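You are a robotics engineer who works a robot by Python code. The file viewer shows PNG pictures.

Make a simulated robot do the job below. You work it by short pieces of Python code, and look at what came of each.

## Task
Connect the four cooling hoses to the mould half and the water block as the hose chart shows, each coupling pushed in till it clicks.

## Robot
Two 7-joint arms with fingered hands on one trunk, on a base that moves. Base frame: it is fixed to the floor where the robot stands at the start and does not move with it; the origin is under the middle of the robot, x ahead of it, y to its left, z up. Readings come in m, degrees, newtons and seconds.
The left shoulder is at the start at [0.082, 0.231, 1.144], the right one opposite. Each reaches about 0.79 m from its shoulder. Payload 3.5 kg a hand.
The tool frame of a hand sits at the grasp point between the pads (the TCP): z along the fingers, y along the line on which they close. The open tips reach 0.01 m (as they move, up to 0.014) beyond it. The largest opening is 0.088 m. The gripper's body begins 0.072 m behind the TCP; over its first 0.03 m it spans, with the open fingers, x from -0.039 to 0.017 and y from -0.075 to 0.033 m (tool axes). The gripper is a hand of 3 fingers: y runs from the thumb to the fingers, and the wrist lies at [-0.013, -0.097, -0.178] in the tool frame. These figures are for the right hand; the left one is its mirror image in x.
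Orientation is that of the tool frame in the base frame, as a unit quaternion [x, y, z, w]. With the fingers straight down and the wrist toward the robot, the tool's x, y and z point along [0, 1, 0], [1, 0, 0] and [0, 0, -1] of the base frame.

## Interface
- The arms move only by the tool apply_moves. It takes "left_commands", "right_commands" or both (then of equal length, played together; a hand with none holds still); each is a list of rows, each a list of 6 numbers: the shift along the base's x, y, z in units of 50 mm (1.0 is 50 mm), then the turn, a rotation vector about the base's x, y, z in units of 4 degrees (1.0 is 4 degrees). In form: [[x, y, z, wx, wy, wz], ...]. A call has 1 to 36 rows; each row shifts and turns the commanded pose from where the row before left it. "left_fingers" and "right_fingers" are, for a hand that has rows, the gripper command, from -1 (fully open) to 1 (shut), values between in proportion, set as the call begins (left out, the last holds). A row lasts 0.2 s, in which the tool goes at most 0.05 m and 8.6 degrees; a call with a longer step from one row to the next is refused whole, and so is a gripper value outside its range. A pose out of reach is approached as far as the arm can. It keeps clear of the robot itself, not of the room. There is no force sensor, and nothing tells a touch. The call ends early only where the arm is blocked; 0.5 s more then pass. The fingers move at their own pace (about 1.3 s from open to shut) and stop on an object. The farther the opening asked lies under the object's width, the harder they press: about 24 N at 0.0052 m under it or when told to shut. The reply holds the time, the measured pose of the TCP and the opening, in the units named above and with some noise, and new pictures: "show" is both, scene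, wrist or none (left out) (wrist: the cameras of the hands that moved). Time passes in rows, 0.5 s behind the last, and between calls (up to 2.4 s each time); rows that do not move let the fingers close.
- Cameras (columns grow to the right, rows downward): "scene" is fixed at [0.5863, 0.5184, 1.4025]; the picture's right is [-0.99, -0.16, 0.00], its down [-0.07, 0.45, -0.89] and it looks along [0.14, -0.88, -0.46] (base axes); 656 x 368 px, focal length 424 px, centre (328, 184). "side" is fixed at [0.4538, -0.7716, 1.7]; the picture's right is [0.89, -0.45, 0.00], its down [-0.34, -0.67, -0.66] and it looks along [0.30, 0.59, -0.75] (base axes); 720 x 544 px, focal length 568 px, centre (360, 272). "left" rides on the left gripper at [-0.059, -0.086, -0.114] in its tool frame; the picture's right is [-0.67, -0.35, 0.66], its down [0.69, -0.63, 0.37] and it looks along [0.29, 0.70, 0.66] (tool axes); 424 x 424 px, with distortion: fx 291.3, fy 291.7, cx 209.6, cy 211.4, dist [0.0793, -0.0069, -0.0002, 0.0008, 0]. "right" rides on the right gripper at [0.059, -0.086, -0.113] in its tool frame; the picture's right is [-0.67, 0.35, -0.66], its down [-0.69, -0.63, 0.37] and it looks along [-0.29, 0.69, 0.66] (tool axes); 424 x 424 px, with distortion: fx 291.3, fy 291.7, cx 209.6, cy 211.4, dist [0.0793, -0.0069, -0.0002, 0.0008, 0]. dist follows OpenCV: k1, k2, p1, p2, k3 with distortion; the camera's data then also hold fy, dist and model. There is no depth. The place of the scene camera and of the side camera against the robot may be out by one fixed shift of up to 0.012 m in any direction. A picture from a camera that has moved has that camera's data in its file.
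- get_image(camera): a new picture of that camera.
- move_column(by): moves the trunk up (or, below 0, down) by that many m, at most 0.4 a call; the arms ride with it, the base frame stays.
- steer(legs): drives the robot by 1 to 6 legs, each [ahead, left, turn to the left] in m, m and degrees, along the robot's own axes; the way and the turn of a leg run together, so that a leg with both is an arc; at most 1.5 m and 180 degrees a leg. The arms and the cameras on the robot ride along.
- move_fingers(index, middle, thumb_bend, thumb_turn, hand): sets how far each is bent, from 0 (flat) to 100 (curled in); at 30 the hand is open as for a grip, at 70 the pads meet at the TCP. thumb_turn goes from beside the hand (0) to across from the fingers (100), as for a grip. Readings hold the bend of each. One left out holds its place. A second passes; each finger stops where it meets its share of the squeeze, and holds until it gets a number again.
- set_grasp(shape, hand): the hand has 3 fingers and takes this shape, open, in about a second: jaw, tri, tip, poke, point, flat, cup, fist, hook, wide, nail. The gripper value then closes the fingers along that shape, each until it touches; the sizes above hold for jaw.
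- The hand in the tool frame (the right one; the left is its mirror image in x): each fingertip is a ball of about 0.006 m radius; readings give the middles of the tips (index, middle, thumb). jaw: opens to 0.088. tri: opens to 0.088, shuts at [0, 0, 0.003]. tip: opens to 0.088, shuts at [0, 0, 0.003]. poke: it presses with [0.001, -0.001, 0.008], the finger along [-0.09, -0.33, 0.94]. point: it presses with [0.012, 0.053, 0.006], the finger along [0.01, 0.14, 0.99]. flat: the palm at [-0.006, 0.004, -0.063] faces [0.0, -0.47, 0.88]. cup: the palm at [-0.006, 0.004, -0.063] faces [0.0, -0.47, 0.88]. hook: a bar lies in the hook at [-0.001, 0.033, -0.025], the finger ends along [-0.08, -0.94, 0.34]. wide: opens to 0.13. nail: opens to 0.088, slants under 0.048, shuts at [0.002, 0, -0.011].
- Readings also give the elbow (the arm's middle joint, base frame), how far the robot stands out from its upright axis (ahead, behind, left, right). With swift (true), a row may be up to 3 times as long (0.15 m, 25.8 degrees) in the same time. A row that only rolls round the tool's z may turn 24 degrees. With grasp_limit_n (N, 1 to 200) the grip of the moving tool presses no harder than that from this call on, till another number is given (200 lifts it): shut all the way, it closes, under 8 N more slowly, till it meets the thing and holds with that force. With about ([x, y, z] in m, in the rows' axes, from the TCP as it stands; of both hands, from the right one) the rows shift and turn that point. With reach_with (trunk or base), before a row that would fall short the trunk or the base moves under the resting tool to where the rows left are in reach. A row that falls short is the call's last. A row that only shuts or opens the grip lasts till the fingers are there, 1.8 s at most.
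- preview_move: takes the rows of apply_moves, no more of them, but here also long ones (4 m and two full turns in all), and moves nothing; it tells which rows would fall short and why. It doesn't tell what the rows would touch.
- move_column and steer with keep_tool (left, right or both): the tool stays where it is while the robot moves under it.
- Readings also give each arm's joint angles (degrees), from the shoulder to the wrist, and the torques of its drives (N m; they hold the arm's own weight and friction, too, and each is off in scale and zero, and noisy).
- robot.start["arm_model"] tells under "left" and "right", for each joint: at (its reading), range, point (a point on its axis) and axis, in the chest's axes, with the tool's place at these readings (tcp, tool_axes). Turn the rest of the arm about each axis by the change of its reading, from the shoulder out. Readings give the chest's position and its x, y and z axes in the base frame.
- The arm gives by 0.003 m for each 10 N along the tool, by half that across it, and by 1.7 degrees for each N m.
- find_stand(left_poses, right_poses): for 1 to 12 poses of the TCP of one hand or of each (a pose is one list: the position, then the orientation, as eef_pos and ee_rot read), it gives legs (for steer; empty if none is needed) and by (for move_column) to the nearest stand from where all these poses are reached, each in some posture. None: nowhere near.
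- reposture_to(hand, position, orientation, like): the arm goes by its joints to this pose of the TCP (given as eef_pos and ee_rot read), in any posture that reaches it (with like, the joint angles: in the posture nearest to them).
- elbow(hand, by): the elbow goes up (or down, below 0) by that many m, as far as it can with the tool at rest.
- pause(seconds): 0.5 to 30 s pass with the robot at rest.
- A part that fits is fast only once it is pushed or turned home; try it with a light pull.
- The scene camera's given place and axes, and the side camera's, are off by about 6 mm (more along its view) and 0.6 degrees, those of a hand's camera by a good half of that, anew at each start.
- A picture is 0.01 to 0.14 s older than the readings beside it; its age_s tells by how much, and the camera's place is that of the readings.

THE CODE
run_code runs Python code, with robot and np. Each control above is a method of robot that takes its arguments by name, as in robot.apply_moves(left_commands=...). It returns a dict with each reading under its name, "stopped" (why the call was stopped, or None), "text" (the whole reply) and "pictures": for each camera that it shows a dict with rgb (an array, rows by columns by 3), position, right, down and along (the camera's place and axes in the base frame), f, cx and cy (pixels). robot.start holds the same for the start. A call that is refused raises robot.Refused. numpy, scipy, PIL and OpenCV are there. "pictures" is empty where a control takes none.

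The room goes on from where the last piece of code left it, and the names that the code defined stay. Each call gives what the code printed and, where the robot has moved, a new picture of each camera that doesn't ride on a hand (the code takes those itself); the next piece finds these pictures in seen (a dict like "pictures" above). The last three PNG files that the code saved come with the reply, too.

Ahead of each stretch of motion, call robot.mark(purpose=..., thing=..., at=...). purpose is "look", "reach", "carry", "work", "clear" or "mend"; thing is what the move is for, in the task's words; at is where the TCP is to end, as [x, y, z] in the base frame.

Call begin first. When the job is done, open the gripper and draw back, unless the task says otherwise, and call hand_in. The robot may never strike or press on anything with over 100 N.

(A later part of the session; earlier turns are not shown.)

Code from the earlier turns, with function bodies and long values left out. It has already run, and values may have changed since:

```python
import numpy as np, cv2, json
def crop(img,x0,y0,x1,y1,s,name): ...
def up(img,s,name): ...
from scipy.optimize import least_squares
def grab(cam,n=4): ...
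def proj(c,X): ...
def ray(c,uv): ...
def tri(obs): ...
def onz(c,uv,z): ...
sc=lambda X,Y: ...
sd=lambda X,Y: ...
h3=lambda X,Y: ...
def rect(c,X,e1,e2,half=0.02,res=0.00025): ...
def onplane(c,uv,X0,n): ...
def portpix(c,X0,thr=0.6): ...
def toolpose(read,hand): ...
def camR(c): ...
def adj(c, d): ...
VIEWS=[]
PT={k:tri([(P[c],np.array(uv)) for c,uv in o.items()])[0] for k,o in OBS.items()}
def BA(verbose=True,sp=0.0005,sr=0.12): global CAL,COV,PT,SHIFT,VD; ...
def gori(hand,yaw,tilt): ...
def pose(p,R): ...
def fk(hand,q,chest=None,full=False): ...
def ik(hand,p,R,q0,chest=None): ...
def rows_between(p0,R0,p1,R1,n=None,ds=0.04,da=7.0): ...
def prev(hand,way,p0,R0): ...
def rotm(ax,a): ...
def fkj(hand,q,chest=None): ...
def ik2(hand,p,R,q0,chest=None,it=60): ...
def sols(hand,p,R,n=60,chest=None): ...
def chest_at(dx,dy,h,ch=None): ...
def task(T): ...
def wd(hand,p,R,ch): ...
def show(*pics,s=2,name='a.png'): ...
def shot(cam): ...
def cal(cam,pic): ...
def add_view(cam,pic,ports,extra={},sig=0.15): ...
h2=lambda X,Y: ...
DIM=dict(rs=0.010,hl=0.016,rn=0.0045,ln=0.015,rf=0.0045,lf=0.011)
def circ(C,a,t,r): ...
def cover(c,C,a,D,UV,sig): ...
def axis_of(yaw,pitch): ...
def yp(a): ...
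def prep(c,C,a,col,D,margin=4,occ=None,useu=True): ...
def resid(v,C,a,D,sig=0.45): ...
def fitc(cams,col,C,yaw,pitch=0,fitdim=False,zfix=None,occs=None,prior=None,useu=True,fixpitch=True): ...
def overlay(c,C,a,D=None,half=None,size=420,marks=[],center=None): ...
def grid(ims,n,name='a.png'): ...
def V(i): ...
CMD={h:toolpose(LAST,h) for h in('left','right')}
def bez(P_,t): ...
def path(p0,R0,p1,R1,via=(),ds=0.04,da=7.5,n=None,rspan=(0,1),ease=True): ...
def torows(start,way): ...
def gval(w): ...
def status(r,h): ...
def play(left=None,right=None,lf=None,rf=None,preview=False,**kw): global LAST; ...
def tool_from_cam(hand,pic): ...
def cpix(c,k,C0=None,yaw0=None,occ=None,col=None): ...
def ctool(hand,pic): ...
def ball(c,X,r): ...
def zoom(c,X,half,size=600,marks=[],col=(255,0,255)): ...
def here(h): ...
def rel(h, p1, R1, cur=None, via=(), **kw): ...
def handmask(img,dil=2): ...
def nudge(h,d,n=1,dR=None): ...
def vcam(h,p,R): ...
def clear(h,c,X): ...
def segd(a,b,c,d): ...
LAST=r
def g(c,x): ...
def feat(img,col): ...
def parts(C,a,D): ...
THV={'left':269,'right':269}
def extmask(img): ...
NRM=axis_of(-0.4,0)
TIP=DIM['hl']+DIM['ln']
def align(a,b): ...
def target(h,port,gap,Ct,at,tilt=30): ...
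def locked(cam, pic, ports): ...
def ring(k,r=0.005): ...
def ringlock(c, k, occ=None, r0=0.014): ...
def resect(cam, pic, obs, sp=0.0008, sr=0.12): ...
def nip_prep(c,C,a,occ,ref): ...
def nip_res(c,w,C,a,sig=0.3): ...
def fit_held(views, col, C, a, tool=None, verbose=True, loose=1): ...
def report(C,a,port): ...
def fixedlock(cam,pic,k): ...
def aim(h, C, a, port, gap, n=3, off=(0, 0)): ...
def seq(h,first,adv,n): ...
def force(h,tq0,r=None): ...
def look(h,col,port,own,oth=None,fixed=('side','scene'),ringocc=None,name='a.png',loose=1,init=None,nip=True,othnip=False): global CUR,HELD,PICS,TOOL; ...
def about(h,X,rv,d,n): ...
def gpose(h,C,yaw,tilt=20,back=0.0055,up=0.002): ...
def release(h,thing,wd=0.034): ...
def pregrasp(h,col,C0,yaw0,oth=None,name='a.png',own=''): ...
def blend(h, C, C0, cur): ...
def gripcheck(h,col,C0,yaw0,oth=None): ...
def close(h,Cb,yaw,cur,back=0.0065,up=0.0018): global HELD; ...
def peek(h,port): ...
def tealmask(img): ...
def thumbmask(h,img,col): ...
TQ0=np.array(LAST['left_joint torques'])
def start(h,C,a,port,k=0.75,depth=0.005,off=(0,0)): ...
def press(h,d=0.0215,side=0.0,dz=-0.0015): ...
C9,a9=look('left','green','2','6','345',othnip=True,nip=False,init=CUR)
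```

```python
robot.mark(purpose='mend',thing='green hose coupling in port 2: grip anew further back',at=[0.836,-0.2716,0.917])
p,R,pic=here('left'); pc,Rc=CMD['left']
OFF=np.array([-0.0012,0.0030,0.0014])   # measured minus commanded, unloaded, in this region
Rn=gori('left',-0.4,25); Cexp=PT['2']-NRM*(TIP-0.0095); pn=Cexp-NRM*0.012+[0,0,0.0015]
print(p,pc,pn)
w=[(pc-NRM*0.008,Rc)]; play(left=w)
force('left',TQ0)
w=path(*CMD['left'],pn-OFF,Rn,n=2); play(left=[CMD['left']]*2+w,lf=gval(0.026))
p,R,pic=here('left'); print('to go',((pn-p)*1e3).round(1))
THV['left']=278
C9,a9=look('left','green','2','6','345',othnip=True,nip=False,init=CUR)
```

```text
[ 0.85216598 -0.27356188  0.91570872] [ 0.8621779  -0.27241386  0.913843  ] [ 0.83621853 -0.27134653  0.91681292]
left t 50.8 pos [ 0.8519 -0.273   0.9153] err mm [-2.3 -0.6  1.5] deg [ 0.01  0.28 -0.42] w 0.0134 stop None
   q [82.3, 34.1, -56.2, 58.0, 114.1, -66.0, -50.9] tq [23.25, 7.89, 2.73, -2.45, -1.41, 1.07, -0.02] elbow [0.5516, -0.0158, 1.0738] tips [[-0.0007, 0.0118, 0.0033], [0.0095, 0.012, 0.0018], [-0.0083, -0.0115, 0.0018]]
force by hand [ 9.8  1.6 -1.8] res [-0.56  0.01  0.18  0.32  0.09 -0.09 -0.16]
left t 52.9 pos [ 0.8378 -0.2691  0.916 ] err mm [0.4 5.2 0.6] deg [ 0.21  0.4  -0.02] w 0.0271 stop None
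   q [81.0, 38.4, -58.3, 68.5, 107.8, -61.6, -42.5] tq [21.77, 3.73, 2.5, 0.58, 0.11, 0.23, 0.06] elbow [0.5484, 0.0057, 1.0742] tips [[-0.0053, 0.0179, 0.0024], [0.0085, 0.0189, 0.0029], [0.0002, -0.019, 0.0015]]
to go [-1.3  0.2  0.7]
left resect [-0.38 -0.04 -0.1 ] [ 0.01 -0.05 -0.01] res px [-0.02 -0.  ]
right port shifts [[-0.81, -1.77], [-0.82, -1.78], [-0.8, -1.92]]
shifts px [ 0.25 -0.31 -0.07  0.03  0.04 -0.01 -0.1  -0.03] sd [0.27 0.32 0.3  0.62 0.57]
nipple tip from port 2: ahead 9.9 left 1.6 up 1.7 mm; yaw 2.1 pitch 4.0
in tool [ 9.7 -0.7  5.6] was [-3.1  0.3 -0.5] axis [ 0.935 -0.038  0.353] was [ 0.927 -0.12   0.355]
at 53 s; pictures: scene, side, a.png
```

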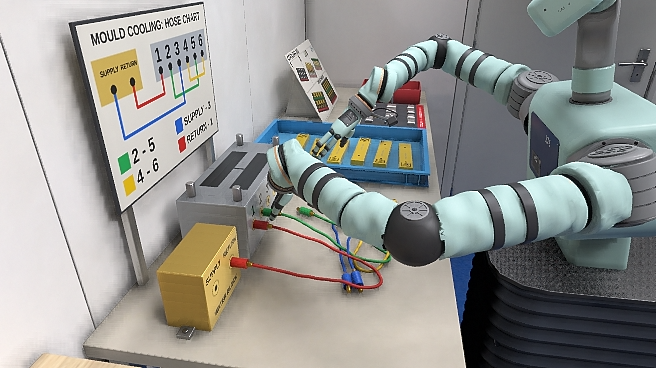

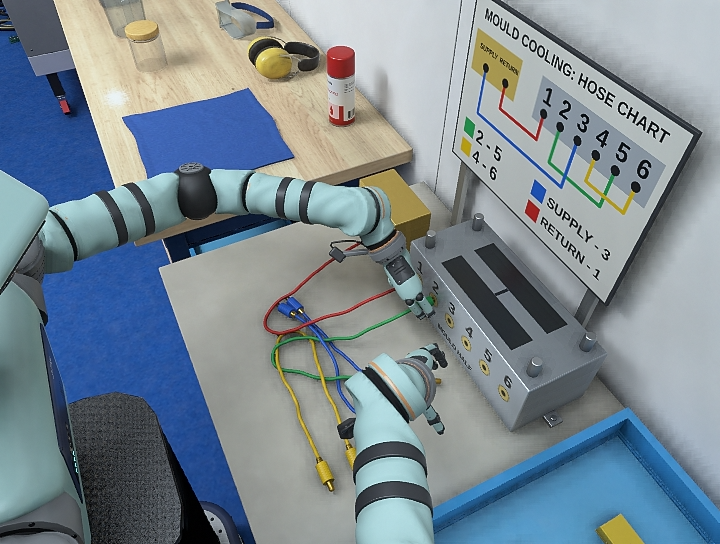

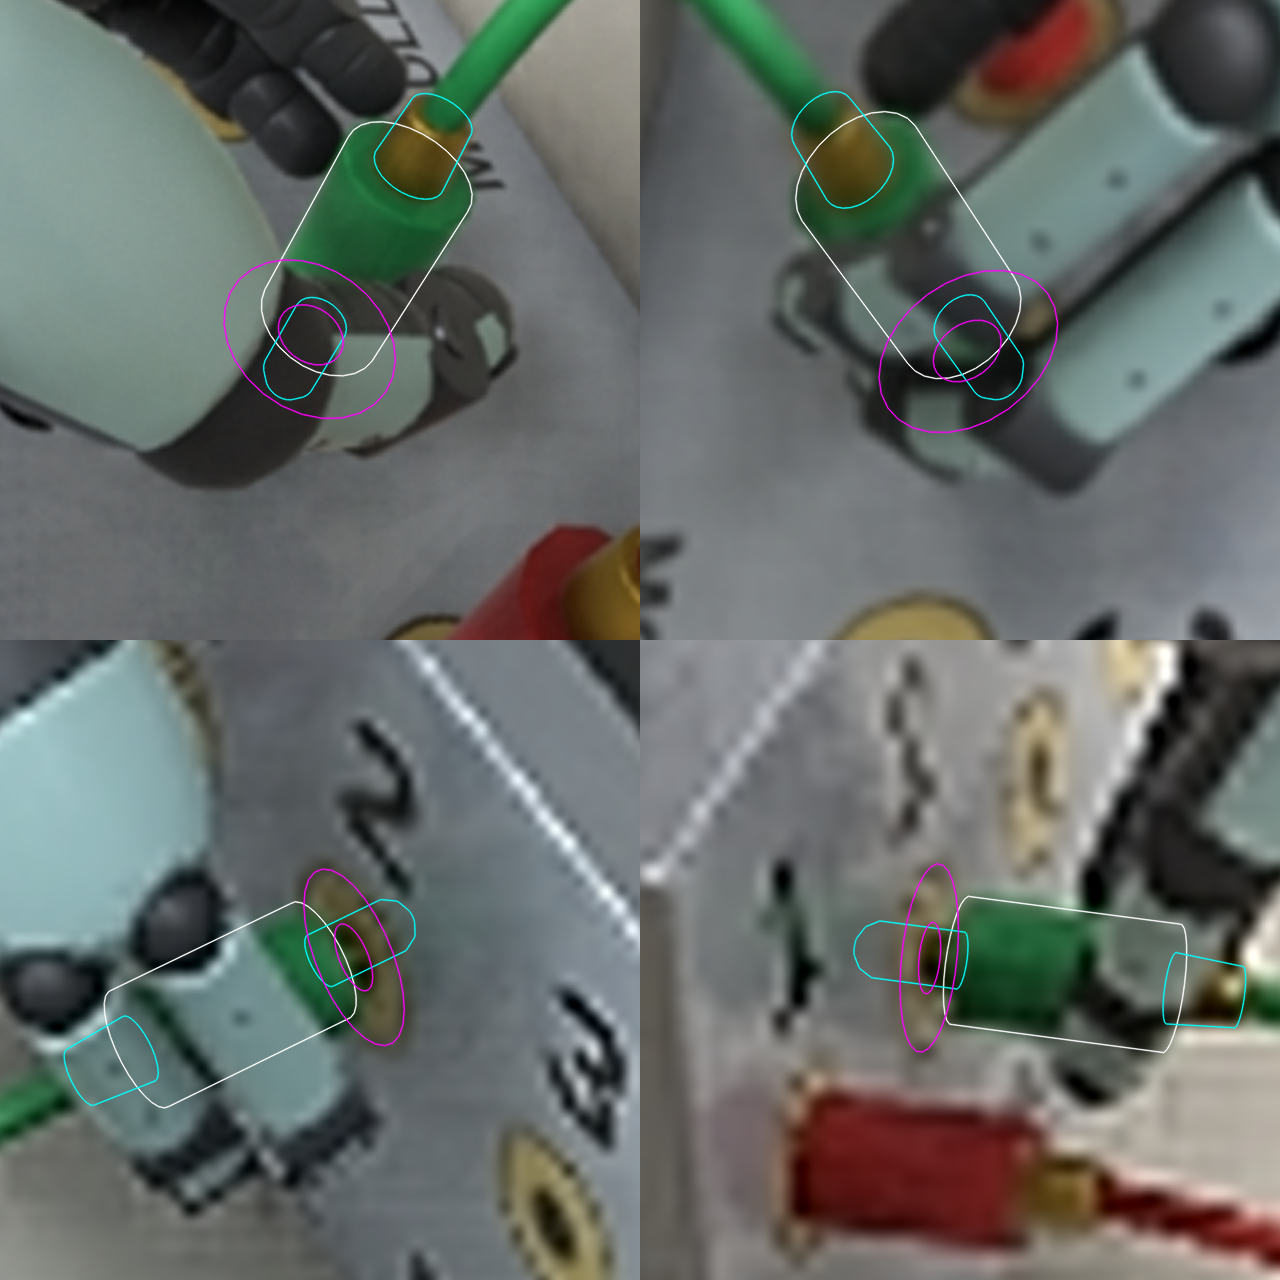

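```python
w=nudge('left',-NRM*0.0012+[0,0,0.0003]); play(left=w+w+w,lf=1.0); force('left',TQ0)
THV['left']=268
robot.mark(purpose='work',thing='green hose coupling into port 2',at=[0.843,-0.2716,0.917])
play(left=nudge('left',NRM*0.010+[0,0.0015,-0.0005],4)); force('left',TQ0)
C9,a9=look('left','green','2','6','345',othnip=True,nip=False,init=CUR)
```

```text
left t 54.0 pos [ 0.8368 -0.2701  0.9164] err mm [0.6 4.2 0.7] deg [ 0.13  0.4  -0.16] w 0.0162 stop None
   q [80.9, 38.7, -58.3, 69.0, 107.7, -61.6, -42.2] tq [21.44, 5.24, 3.01, -0.14, -0.27, 0.39, 0.14] elbow [0.5458, 0.0069, 1.0744] tips [[-0.0059, 0.0117, 0.0032], [0.0091, 0.0125, 0.0031], [0.0, -0.0139, 0.0024]]
force by hand [ 1.   1.  -0.3] res [ 0.91  0.43 -0.42  0.12  0.07  0.01 -0.05]
left t 55.3 pos [ 0.8403 -0.2718  0.9193] err mm [-5.9  1.1  4.1] deg [ 0.2   0.18 -0.49] w 0.0122 stop None
   q [81.2, 37.2, -57.6, 65.8, 108.9, -62.2, -44.8] tq [24.86, 7.57, 3.54, -3.36, -2.05, 1.24, -0.12] elbow [0.5483, -0.0004, 1.0714] tips [[-0.0065, 0.009, 0.0027], [0.008, 0.0121, 0.0038], [-0.0011, -0.0105, 0.0016]]
force by hand [14.   0.8 -1.7] res [-1.33  0.85 -0.01  0.3   0.28 -0.01 -0.17]
left resect [-0.3   0.08 -0.05] [-0.01 -0.04 -0.01] res px [-0.02  0.01]
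right port shifts [[-0.39, -0.02], [-0.45, -0.02], [-0.49, -0.14]]
shifts px [ 0.26  0.29  0.06 -0.03  0.07  0.17 -0.03  0.  ] sd [0.39 0.38 0.36 0.84 0.73]
nipple tip from port 2: ahead 14.8 left 5.6 up 4.0 mm; yaw 9.4 pitch 6.1
in tool [11.4 -2.4  7. ] was [ 9.7 -0.7  5.6] axis [ 0.934 -0.17   0.313] was [ 0.935 -0.038  0.353]
at 55 s; pictures: scene, side, a.png
```

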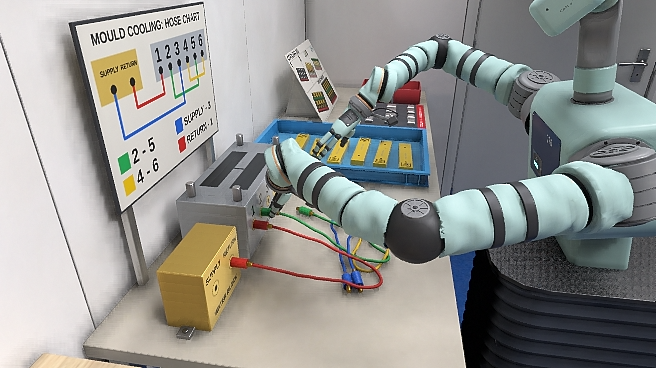

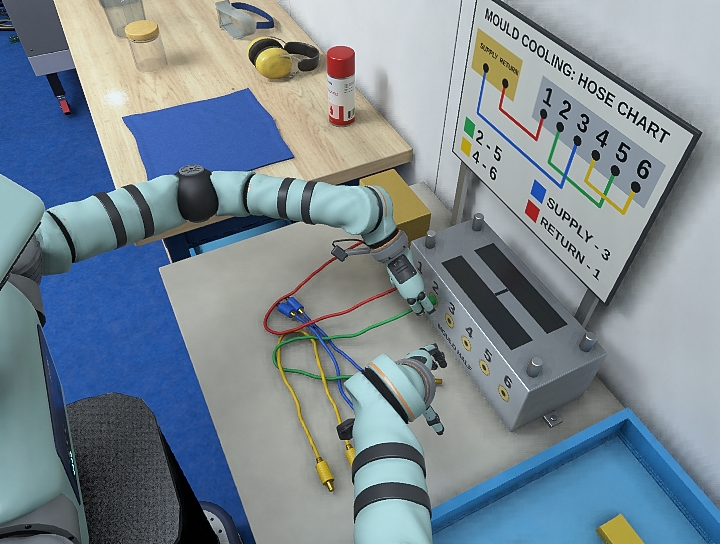

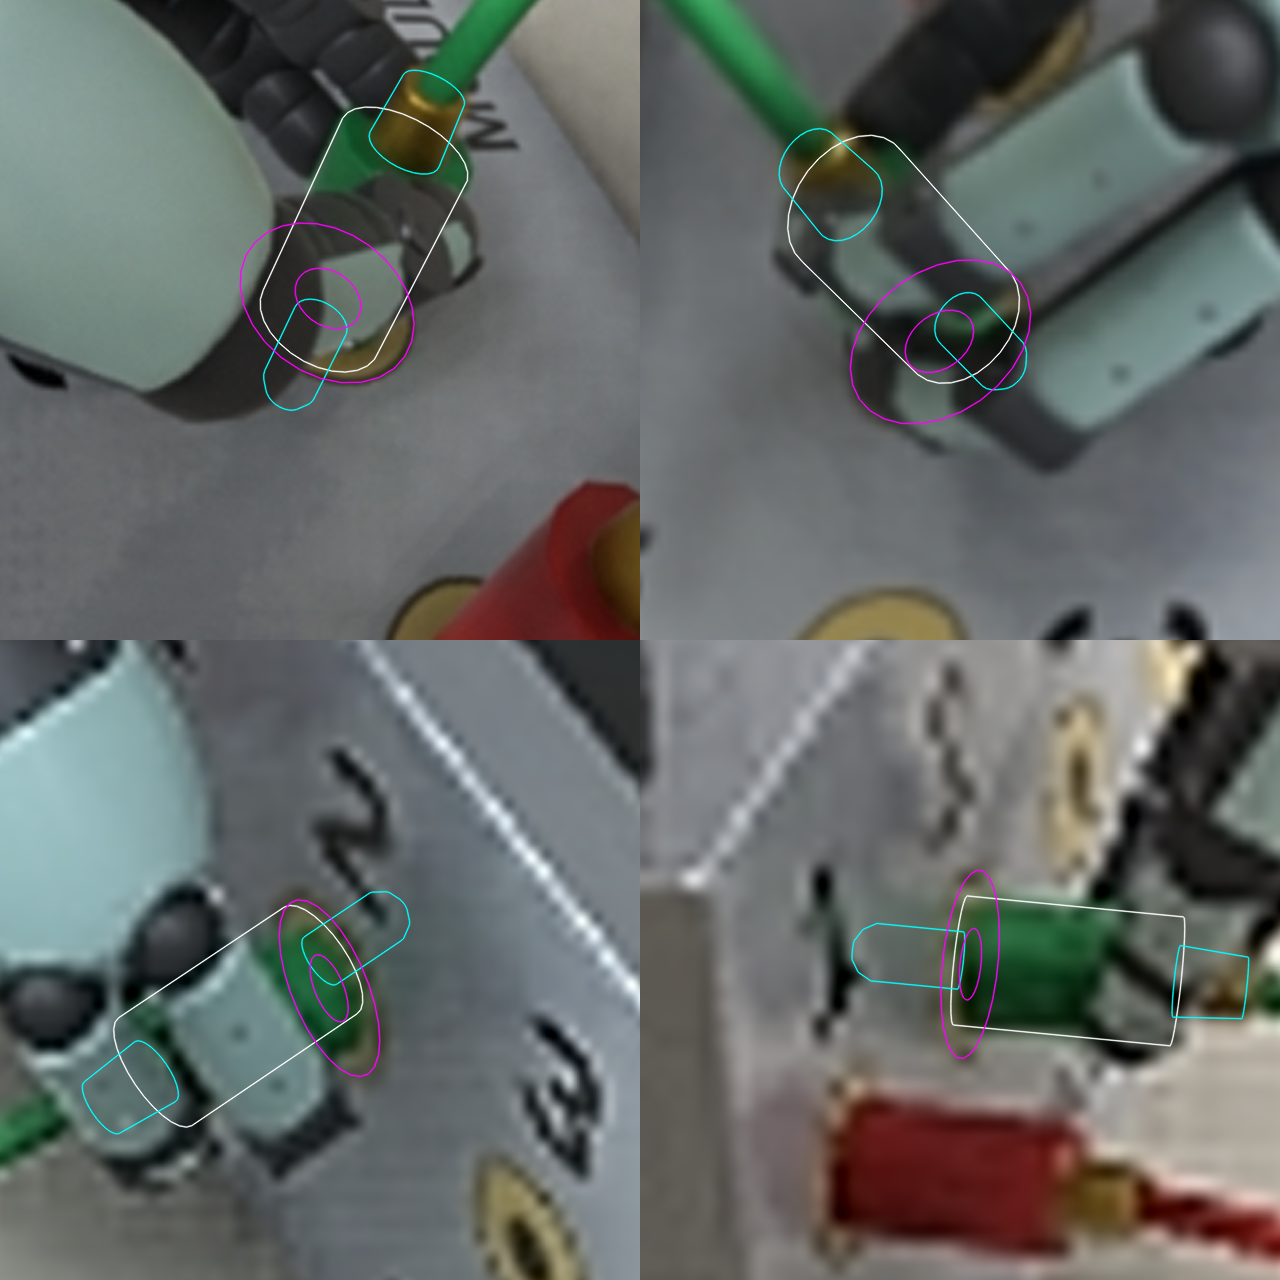

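```python
def seat(cams,col,port,d0=0.013,occs=None,name='a.png',size=500):
    # depth, yaw and pitch of a coupling whose nipple is in the port
    x=np.array([d0*1e3,0,0.]); piv=PT[port]+NRM*0.004
    def un(x):
        a=axis_of(x[1]-0.4,x[2]); return piv+a*(x[0]/1e3-0.004-TIP),a
    for sig in(0.8,0.45,0.45):
        C,a=un(x); W=[prep(c,C,a,col,DIM,occ=(occs[i] if occs else extmask(c['rgb'])),useu=False,margin=3) for i,c in enumerate(cams)]
        f=lambda x:np.concatenate([resid(w,*un(x),DIM,sig) for w in W]+[x[1:]/3*0.3])
        s=least_squares(f,x,lambda x:np.stack([(f(x+0.02*e)-f(x))/0.02 for e in np.eye(3)],1),loss='soft_l1',f_scale=0.4,max_nfev=20); x=s.x
    C,a=un(x); print('port',port,'depth %.1f yaw %.1f pitch %.1f'%tuple(x))
    ims=[overlay(c,C,a,size=size,marks=[ring(port,0.01317)],center=C+0.01*a,half=0.032*c['f']/np.linalg.norm(C-c['position'])) for c in cams]
    ims+=[zoom(c,C+0.01*a,0.032*c['f']/np.linalg.norm(C-c['position']),size) for c in cams]
    if name: grid(ims,len(cams),name)
    return x[0],ims
cs_=[fixedlock(k,grab(k,4),'2') for k in('side','scene')]
_=seat(cs_,'green','2')
```

```text
port 2 depth 14.0 yaw 0.5 pitch -4.0
at 55 s; pictures: a.png
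```

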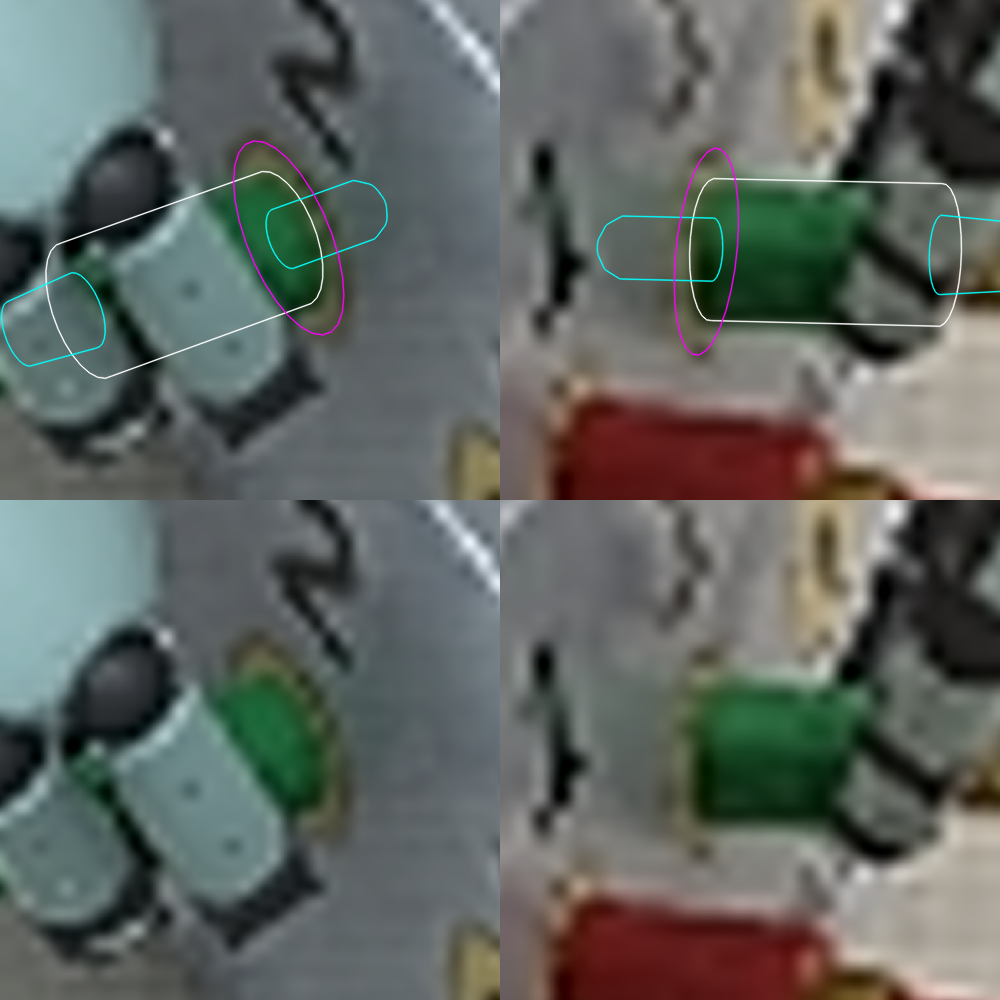

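```python
play(left=nudge('left',NRM*0.003+[0,0,-0.0008],1)); force('left',TQ0)
_,im1=seat([fixedlock(k,grab(k,4),'2') for k in('side','scene')],'green','2',name=None,size=330)
play(left=nudge('left',-NRM*0.012+[0,-0.001,0.0015],3)); force('left',TQ0)
_,im2=seat([fixedlock(k,grab(k,4),'2') for k in('side','scene')],'green','2',name=None,size=330)
_,im3=seat([fixedlock(k,grab(k,4),'R') for k in('scene',)],'red','R',name=None,size=330)
_,im4=seat([fixedlock(k,grab(k,4),'1') for k in('scene',)],'red','1',name=None,size=330)
grid(im1+im2+im3+im4,4)
```

```text
left t 55.7 pos [ 0.8408 -0.2717  0.9196] err mm [-8.4  1.2  5.2] deg [-0.02  0.18 -0.54] w 0.0122 stop None
   q [81.3, 36.8, -57.4, 64.7, 109.3, -62.5, -45.6] tq [25.61, 8.98, 4.02, -4.84, -2.71, 1.75, -0.26] elbow [0.5498, -0.0044, 1.0745] tips [[-0.0065, 0.009, 0.0027], [0.008, 0.0121, 0.0038], [-0.0011, -0.0105, 0.0016]]
force by hand [20.2  0.7 -2. ] res [-1.34  0.69  0.05  0.47  0.24 -0.05 -0.22]
port 2 depth 14.2 yaw -0.3 pitch -5.9
left t 56.6 pos [ 0.8387 -0.2706  0.9182] err mm [1.5 3.2 2.3] deg [ 0.1  -0.18 -0.05] w 0.0116 stop None
   q [80.7, 38.6, -57.9, 69.0, 107.1, -61.3, -42.4] tq [18.09, 3.89, 1.36, 1.74, 0.7, -0.48, 0.29] elbow [0.5446, 0.0069, 1.0762] tips [[-0.0059, 0.0087, 0.0023], [0.0085, 0.0118, 0.0037], [0.0006, -0.0108, 0.0015]]
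force by hand [-7.5  1.9 -2.1] res [ 1.8   0.14 -0.52 -0.18 -0.    0.03  0.06]
port 2 depth 14.4 yaw -1.6 pitch 0.6
port R depth 14.0 yaw -1.6 pitch 0.0
port 1 depth 14.8 yaw -0.2 pitch 2.3
at 57 s; pictures: scene, side, a.png
```

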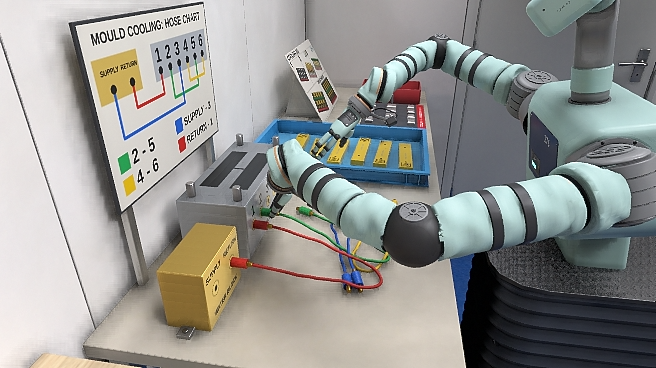

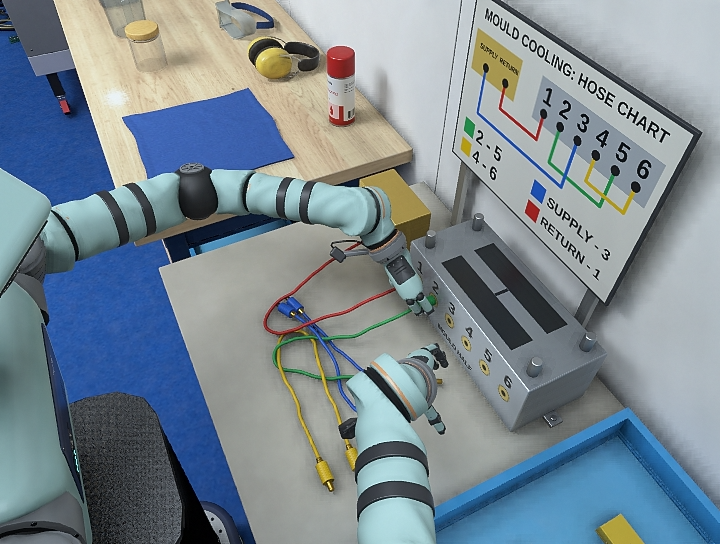

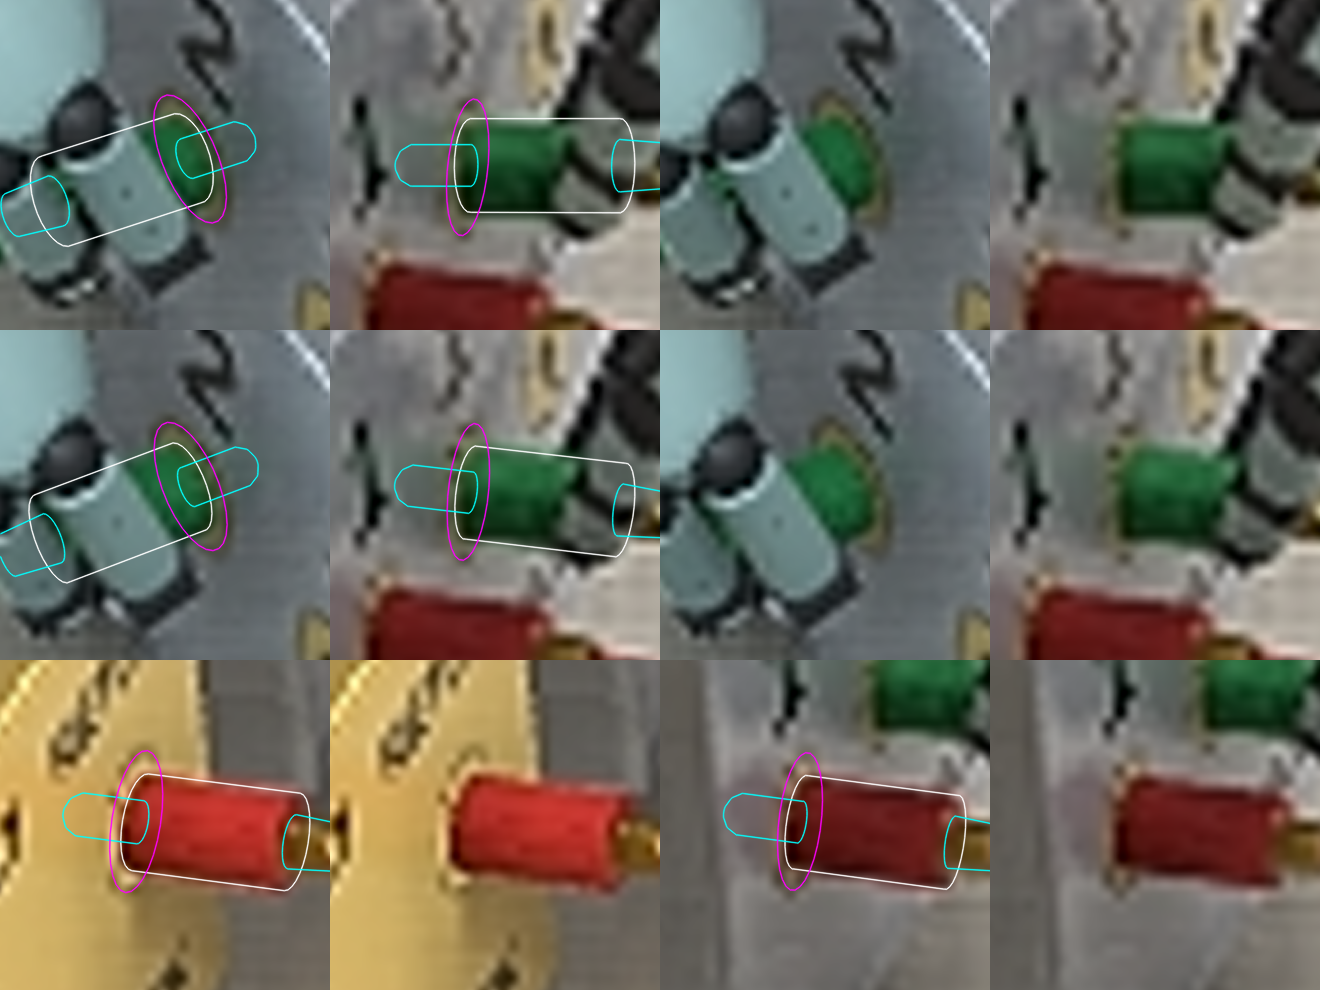

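```python
Rp=grab('right',2); cR=locked('right',Rp,'3456'); sd_=grab('side',4); sc_=grab('scene',4)
show(Rp,shot('left'),name='a.png')
crop(sd_['rgb'],240,260,460,500,5,'b.png'); crop(sc_['rgb'],220,190,420,320,6,'c.png')
```

```text
right port shifts [[0.06, -0.66], [-0.02, -0.69], [-0.0, -0.73], [-0.11, -0.68]]
at 57 s; pictures: a.png, b.png, c.png
```

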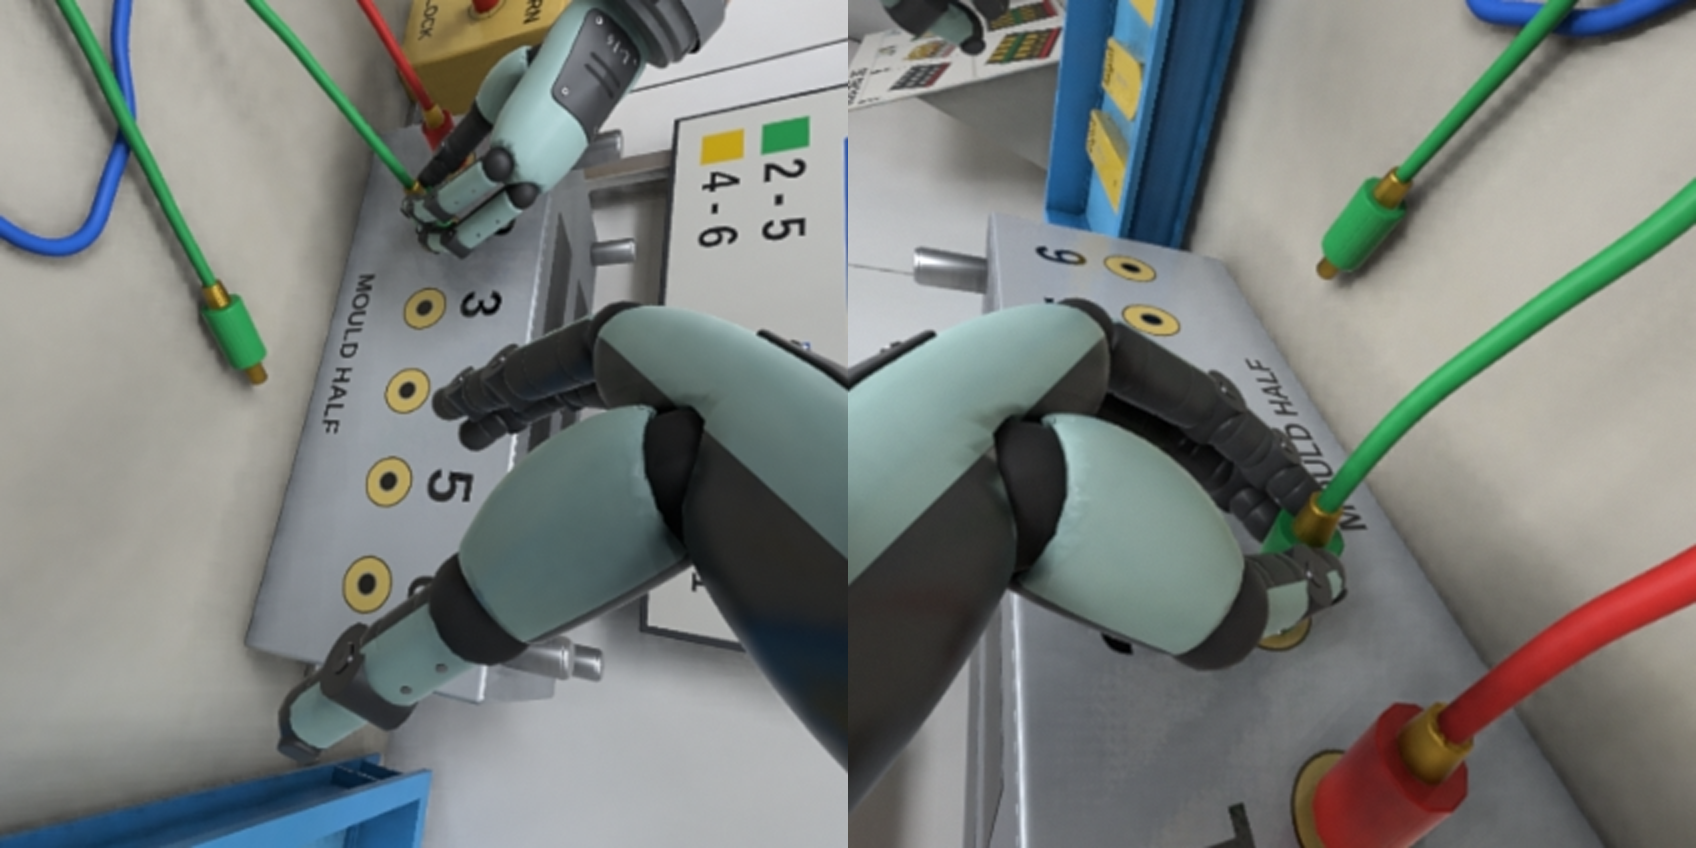

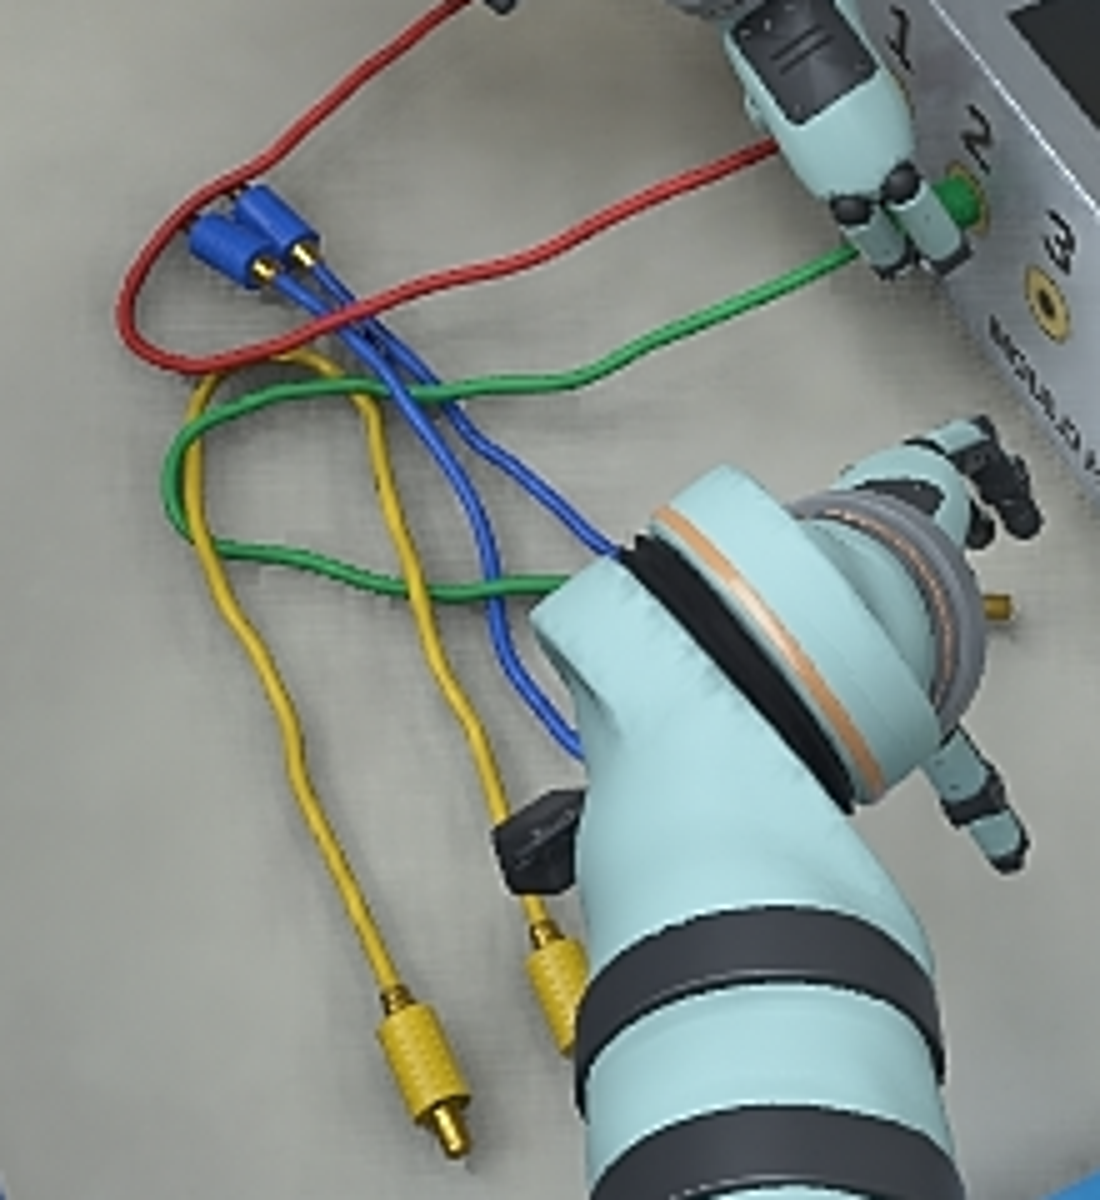

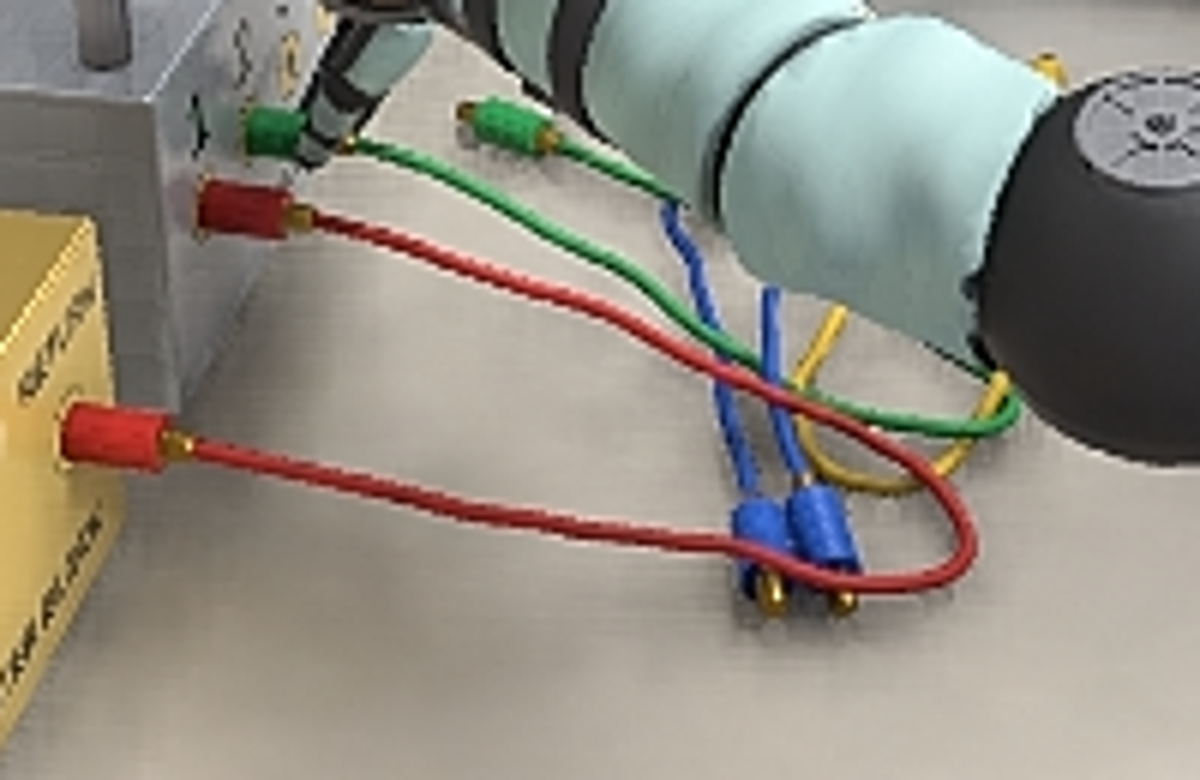

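```python
cR=resect('right',Rp,{k:portpix(cal('right',Rp),PT[k]) for k in '3456'}); ZC=float(np.mean([PT[k][2] for k in('redA','redB','greenA','greenB')])); print(ZC)
Lq=shot('left'); cL=resect('left',Lq,{k:portpix(cal('left',Lq),PT[k]) for k in '56'})
C0=onz(cR,(117,166),ZC); C,a,_=fitc([cR,cL],'green',C0,-28,zfix=ZC); print(C,yp(a)); GB=(C,yp(a)[0])
pg,Rg=gpose('right',*GB,tilt=22,back=0.012); pre=pg-0.016*Rg[:,2]
release('left','green hose coupling in port 2',0.030)
robot.mark(purpose='reach',thing='second green hose coupling',at=[float(v) for v in pg])
p,R,_=here('left'); pl=np.array([0.745,-0.215,1.0])
wl=path(*CMD['left'],pl,gori('left',30,30),via=[CMD['left'][0]+[-0.02,0,0.06]],n=7,rspan=(0.2,1))
curR=here('right'); wr=rel('right',pre,Rg,cur=curR,via=[pre+[-0.015,-0.02,0.09]],n=9)
play(left=wl,right=wr,preview=True)
play(left=wl,right=wr,rf=gval(0.032))
pic=shot('right'); show(pic,shot('left'),name='b.png')
```

```text
right resect [0.04 0.44 0.12] [-0.05 -0.   -0.03] res px [-0.04 -0.01  0.01  0.02 -0.03  0.05  0.05 -0.03]
0.8601464354815508
left resect [-0.79  0.55 -0.01] [-0.07 -0.08 -0.03] res px [-0.04 -0.   -0.    0.04]
[ 0.79114545 -0.38000088  0.86057515] (np.float64(-27.49768169425754), np.float64(-1.3376269193390393))
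left t 58.0 pos [ 0.8362 -0.2709  0.9161] err mm [-1.   2.9  0.2] deg [0.19 0.18 0.09] w 0.0289 stop None
   q [80.7, 38.7, -58.1, 69.4, 107.0, -61.3, -42.0] tq [21.83, 4.12, 2.67, 0.42, 0.05, 0.33, 0.15] elbow [0.5487, 0.0073, 1.0718] tips [[-0.0049, 0.0211, 0.0032], [0.0094, 0.0214, 0.0029], [-0.0007, -0.0223, 0.0026]]
every row is in reach
left fingertips at the last pose, as now bent (base frame): [[0.752, -0.231, 0.995], [0.762, -0.226, 1.003], [0.734, -0.192, 0.999]]
right fingertips at the last pose, as now bent (base frame): [[0.795, -0.326, 0.871], [0.808, -0.331, 0.875], [0.753, -0.416, 0.874]]
left t 60.8 pos [ 0.743  -0.2117  1.0014] err mm [-2.   3.3  1.4] deg [-0.22  0.17  0.2 ] w 0.0302 stop None
   q [87.8, 61.2, -65.7, 113.5, 78.3, -71.8, 30.5] tq [17.22, 3.69, 2.92, -0.83, -0.39, 0.06, 0.17] elbow [0.5075, 0.0951, 1.1525] tips [[-0.0053, 0.0209, 0.0035], [0.0094, 0.0214, 0.0029], [-0.0007, -0.0223, 0.0026]]
right t 60.8 pos [ 0.7767 -0.3709  0.8749] err mm [0.6 0.5 0.2] deg [-0.14 -0.13 -0.09] w 0.0308 stop None
   q [90.3, 46.2, -86.3, 93.1, 70.2, -46.5, 25.4] tq [16.11, 4.51, 5.67, 0.55, -0.1, 0.12, -0.04] elbow [0.5395, -0.6696, 1.1261] tips [[0.005, 0.0213, 0.0035], [-0.0091, 0.0216, 0.003], [0.0002, -0.022, 0.003]]
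at 61 s; pictures: scene, side, b.png
```

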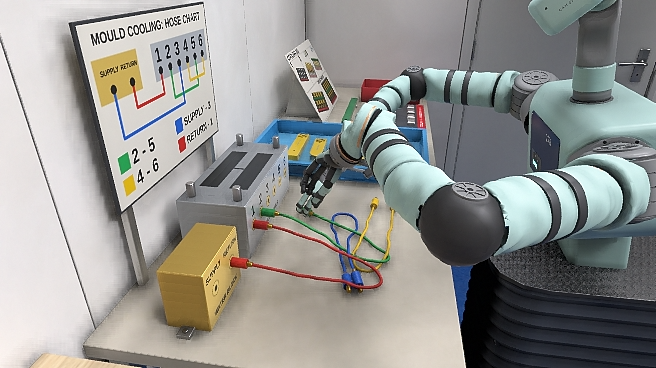

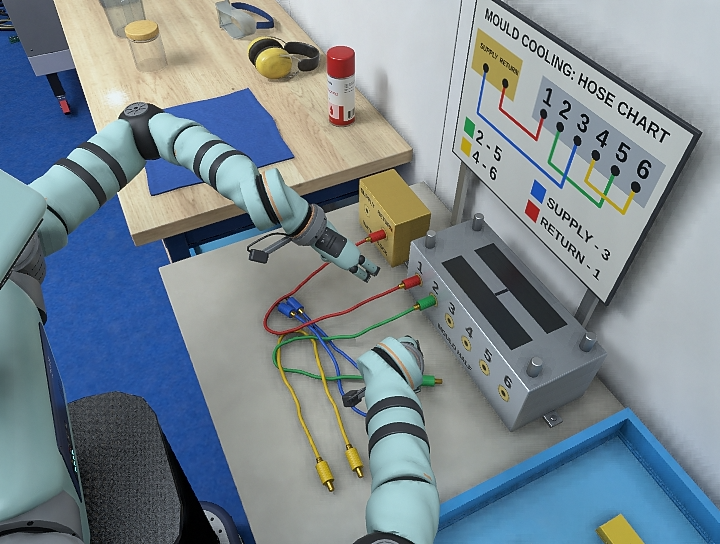

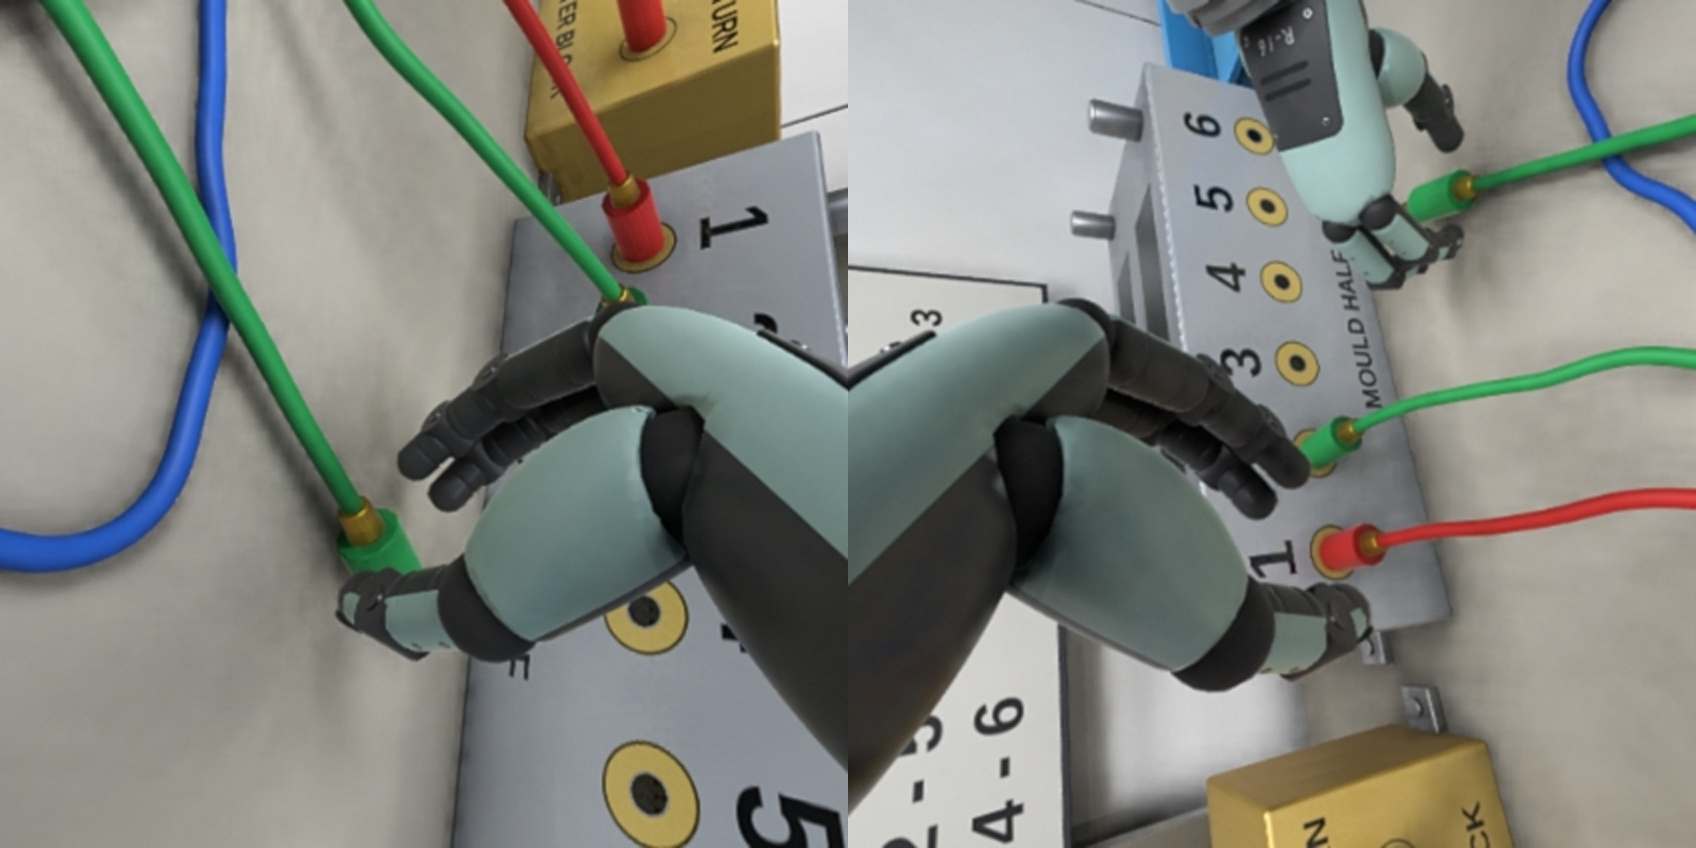

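```python
Lq=grab('left',2); add_view('left',Lq,'3456'); add_view('right',pic,'45'); BA(1,sp=0.0008,sr=0.12)
OM={}
m=np.zeros((424,424),np.uint8); cv2.fillPoly(m,[np.array([[0,190],[45,163],[110,146],[135,152],[195,185],[232,228],[218,256],[205,275],[270,290],[272,320],[230,345],[175,345],[82,294],[0,408]],np.int32)],1); OM['left']=m>0
m=np.zeros((424,424),np.uint8); cv2.fillPoly(m,[np.array([[423,190],[380,163],[315,148],[295,156],[235,183],[197,228],[212,256],[228,268],[222,280],[164,283],[164,310],[205,333],[255,335],[345,285],[423,390]],np.int32)],1); OM['right']=m>0
def pregrasp(h,col,C0,yaw0,oth=None,name='a.png',own=''):
    p,R,pic=here(h); c=cal(h,pic)
    if own: c=resect(h,pic,{k:portpix(c,PT[k]) for k in own})
    C,a,_=fitc([c],col,C0,yaw0,zfix=C0[2],occs=[OM[h]|tealmask(pic['rgb'])]); print('seen - expected',((C-C0)*1e3).round(1),np.round(yp(a),1))
    Xs=[p+R@np.array(t) for t in LAST[h+'_fingertips']]
    ims=[overlay(c,C,a,size=640,marks=[ball(c,X,0.006) for X in Xs])]
    for x in(oth or []): ims.append(overlay(x,C,a,size=640,marks=[ball(x,X,0.006) for X in Xs]))
    grid(ims,2,name); return C,yp(a)[0],(p,R,pic)
cL=V(len(VIEWS)-2); cRr=V(len(VIEWS)-1); cS=fixedlock('side',grab('side',3),'5')
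C,a,_=fitc([cL,cRr],'green',GB[0],GB[1],zfix=ZC,occs=[extmask(cL['rgb']),OM['right']]); print(C,yp(a)); GB=(C,yp(a)[0])
C,yaw,cur=pregrasp('right','green',*GB,oth=[cL,cS,fixedlock('scene',grab('scene',3),'5')])
```

```text
left 3 [224.3 181.2] off mm [ 0.  -0.1 -1. ]
left 4 [216.5 140.5] off mm [ 0.  -0.2 -1.1]
left 5 [209.4 102.7] off mm [ 0.  -0.5 -1.1]
left 6 [202.7  67.4] off mm [ 0.  -0.8 -1.1]
right 4 [319.  300.9] off mm [ 0.   3.  -1.3]
right 5 [324.  396.6] off mm [0.  0.3 0.2]
0 scene rms 0.23 worst wbTR 0.58 
1 side rms 0.38 worst mBR 1.21 
2 left rms 0.27 worst wbTR 0.69 [ 0.04 -0.08 -0.03 -0.    0.01  0.04]
3 right rms 0.41 worst wbBL 1.42 [-0.1   0.02 -0.12  0.    0.01 -0.1 ]
4 left rms 0.27 worst mTL 1.08 [ 0.41 -0.12 -0.28  0.01  0.06 -0.01]
5 right rms 0.48 worst mTR 1.31 [-0.41  0.39 -0.21 -0.06 -0.11 -0.14]
6 left rms 0.08 worst greenA 0.17 [-0.35  0.89  0.02 -0.06 -0.05  0.02]
7 left rms 0.07 worst redA 0.14 [-0.36  0.11  1.05  0.05 -0.    0.01]
8 right rms 0.07 worst greenA 0.21 [-1.   -1.42 -0.38  0.02 -0.13  0.  ]
9 left rms 0.03 worst blueA 0.07 [ 0.22 -0.28 -0.23  0.02  0.02 -0.01]
10 left rms 0.06 worst blueA 0.12 [ 0.01 -0.3  -0.55  0.02 -0.   -0.03]
11 right rms 0.09 worst greenB 0.28 [-0.09 -0.46 -1.16  0.06 -0.01 -0.03]
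12 left rms 0.12 worst greenA 0.26 [ 0.09 -0.12  0.07 -0.05 -0.01 -0.05]
13 left rms 0.02 worst 4 0.04 [-0.33 -0.06  0.23 -0.03 -0.05 -0.03]
14 right rms 0.4 worst 4 0.67 [2.87 2.71 6.55 0.03 0.25 0.81]
scene [-6.4 -0.8  1.7] [ 0.23 -0.   -0.31] +- [2.1 2.1 2. ]
side [2.6 2.4 2.6] [ 0.1   0.53 -0.59] +- [2.6 2.4 2.1]
left [-3.  -0.7  3.9] [-0.29 -0.19 -0.43] +- [1.3 0.7 1.2]
right [-0.3  3.1 -2.1] [ 0.4  -0.27 -0.07] +- [1.5 1.1 1.3]
S [ 0.8699 -0.0124  0.9159] [0.8 0.8 1.5]
R [ 0.8694 -0.0865  0.9159] [0.7 0.7 1.5]
1 [ 0.8686 -0.2196  0.9157] [0.7 0.7 1.5]
2 [ 0.8682 -0.2716  0.9156] [0.7 0.7 1.5]
3 [ 0.8679 -0.3236  0.9156] [0.7 0.7 1.5]
4 [ 0.8675 -0.3756  0.9156] [0.8 0.7 1.5]
5 [ 0.8671 -0.4277  0.9157] [0.8 0.8 1.5]
6 [ 0.8667 -0.4797  0.9157] [0.9 0.8 1.5]
[ 0.79586032 -0.38085325  0.8635936 ] (np.float64(-26.918098795127907), np.float64(-2.101174086615287))
seen - expected [-5.4 -0.7 -0. ] [-28.9   0. ]
at 61 s; pictures: a.png
```

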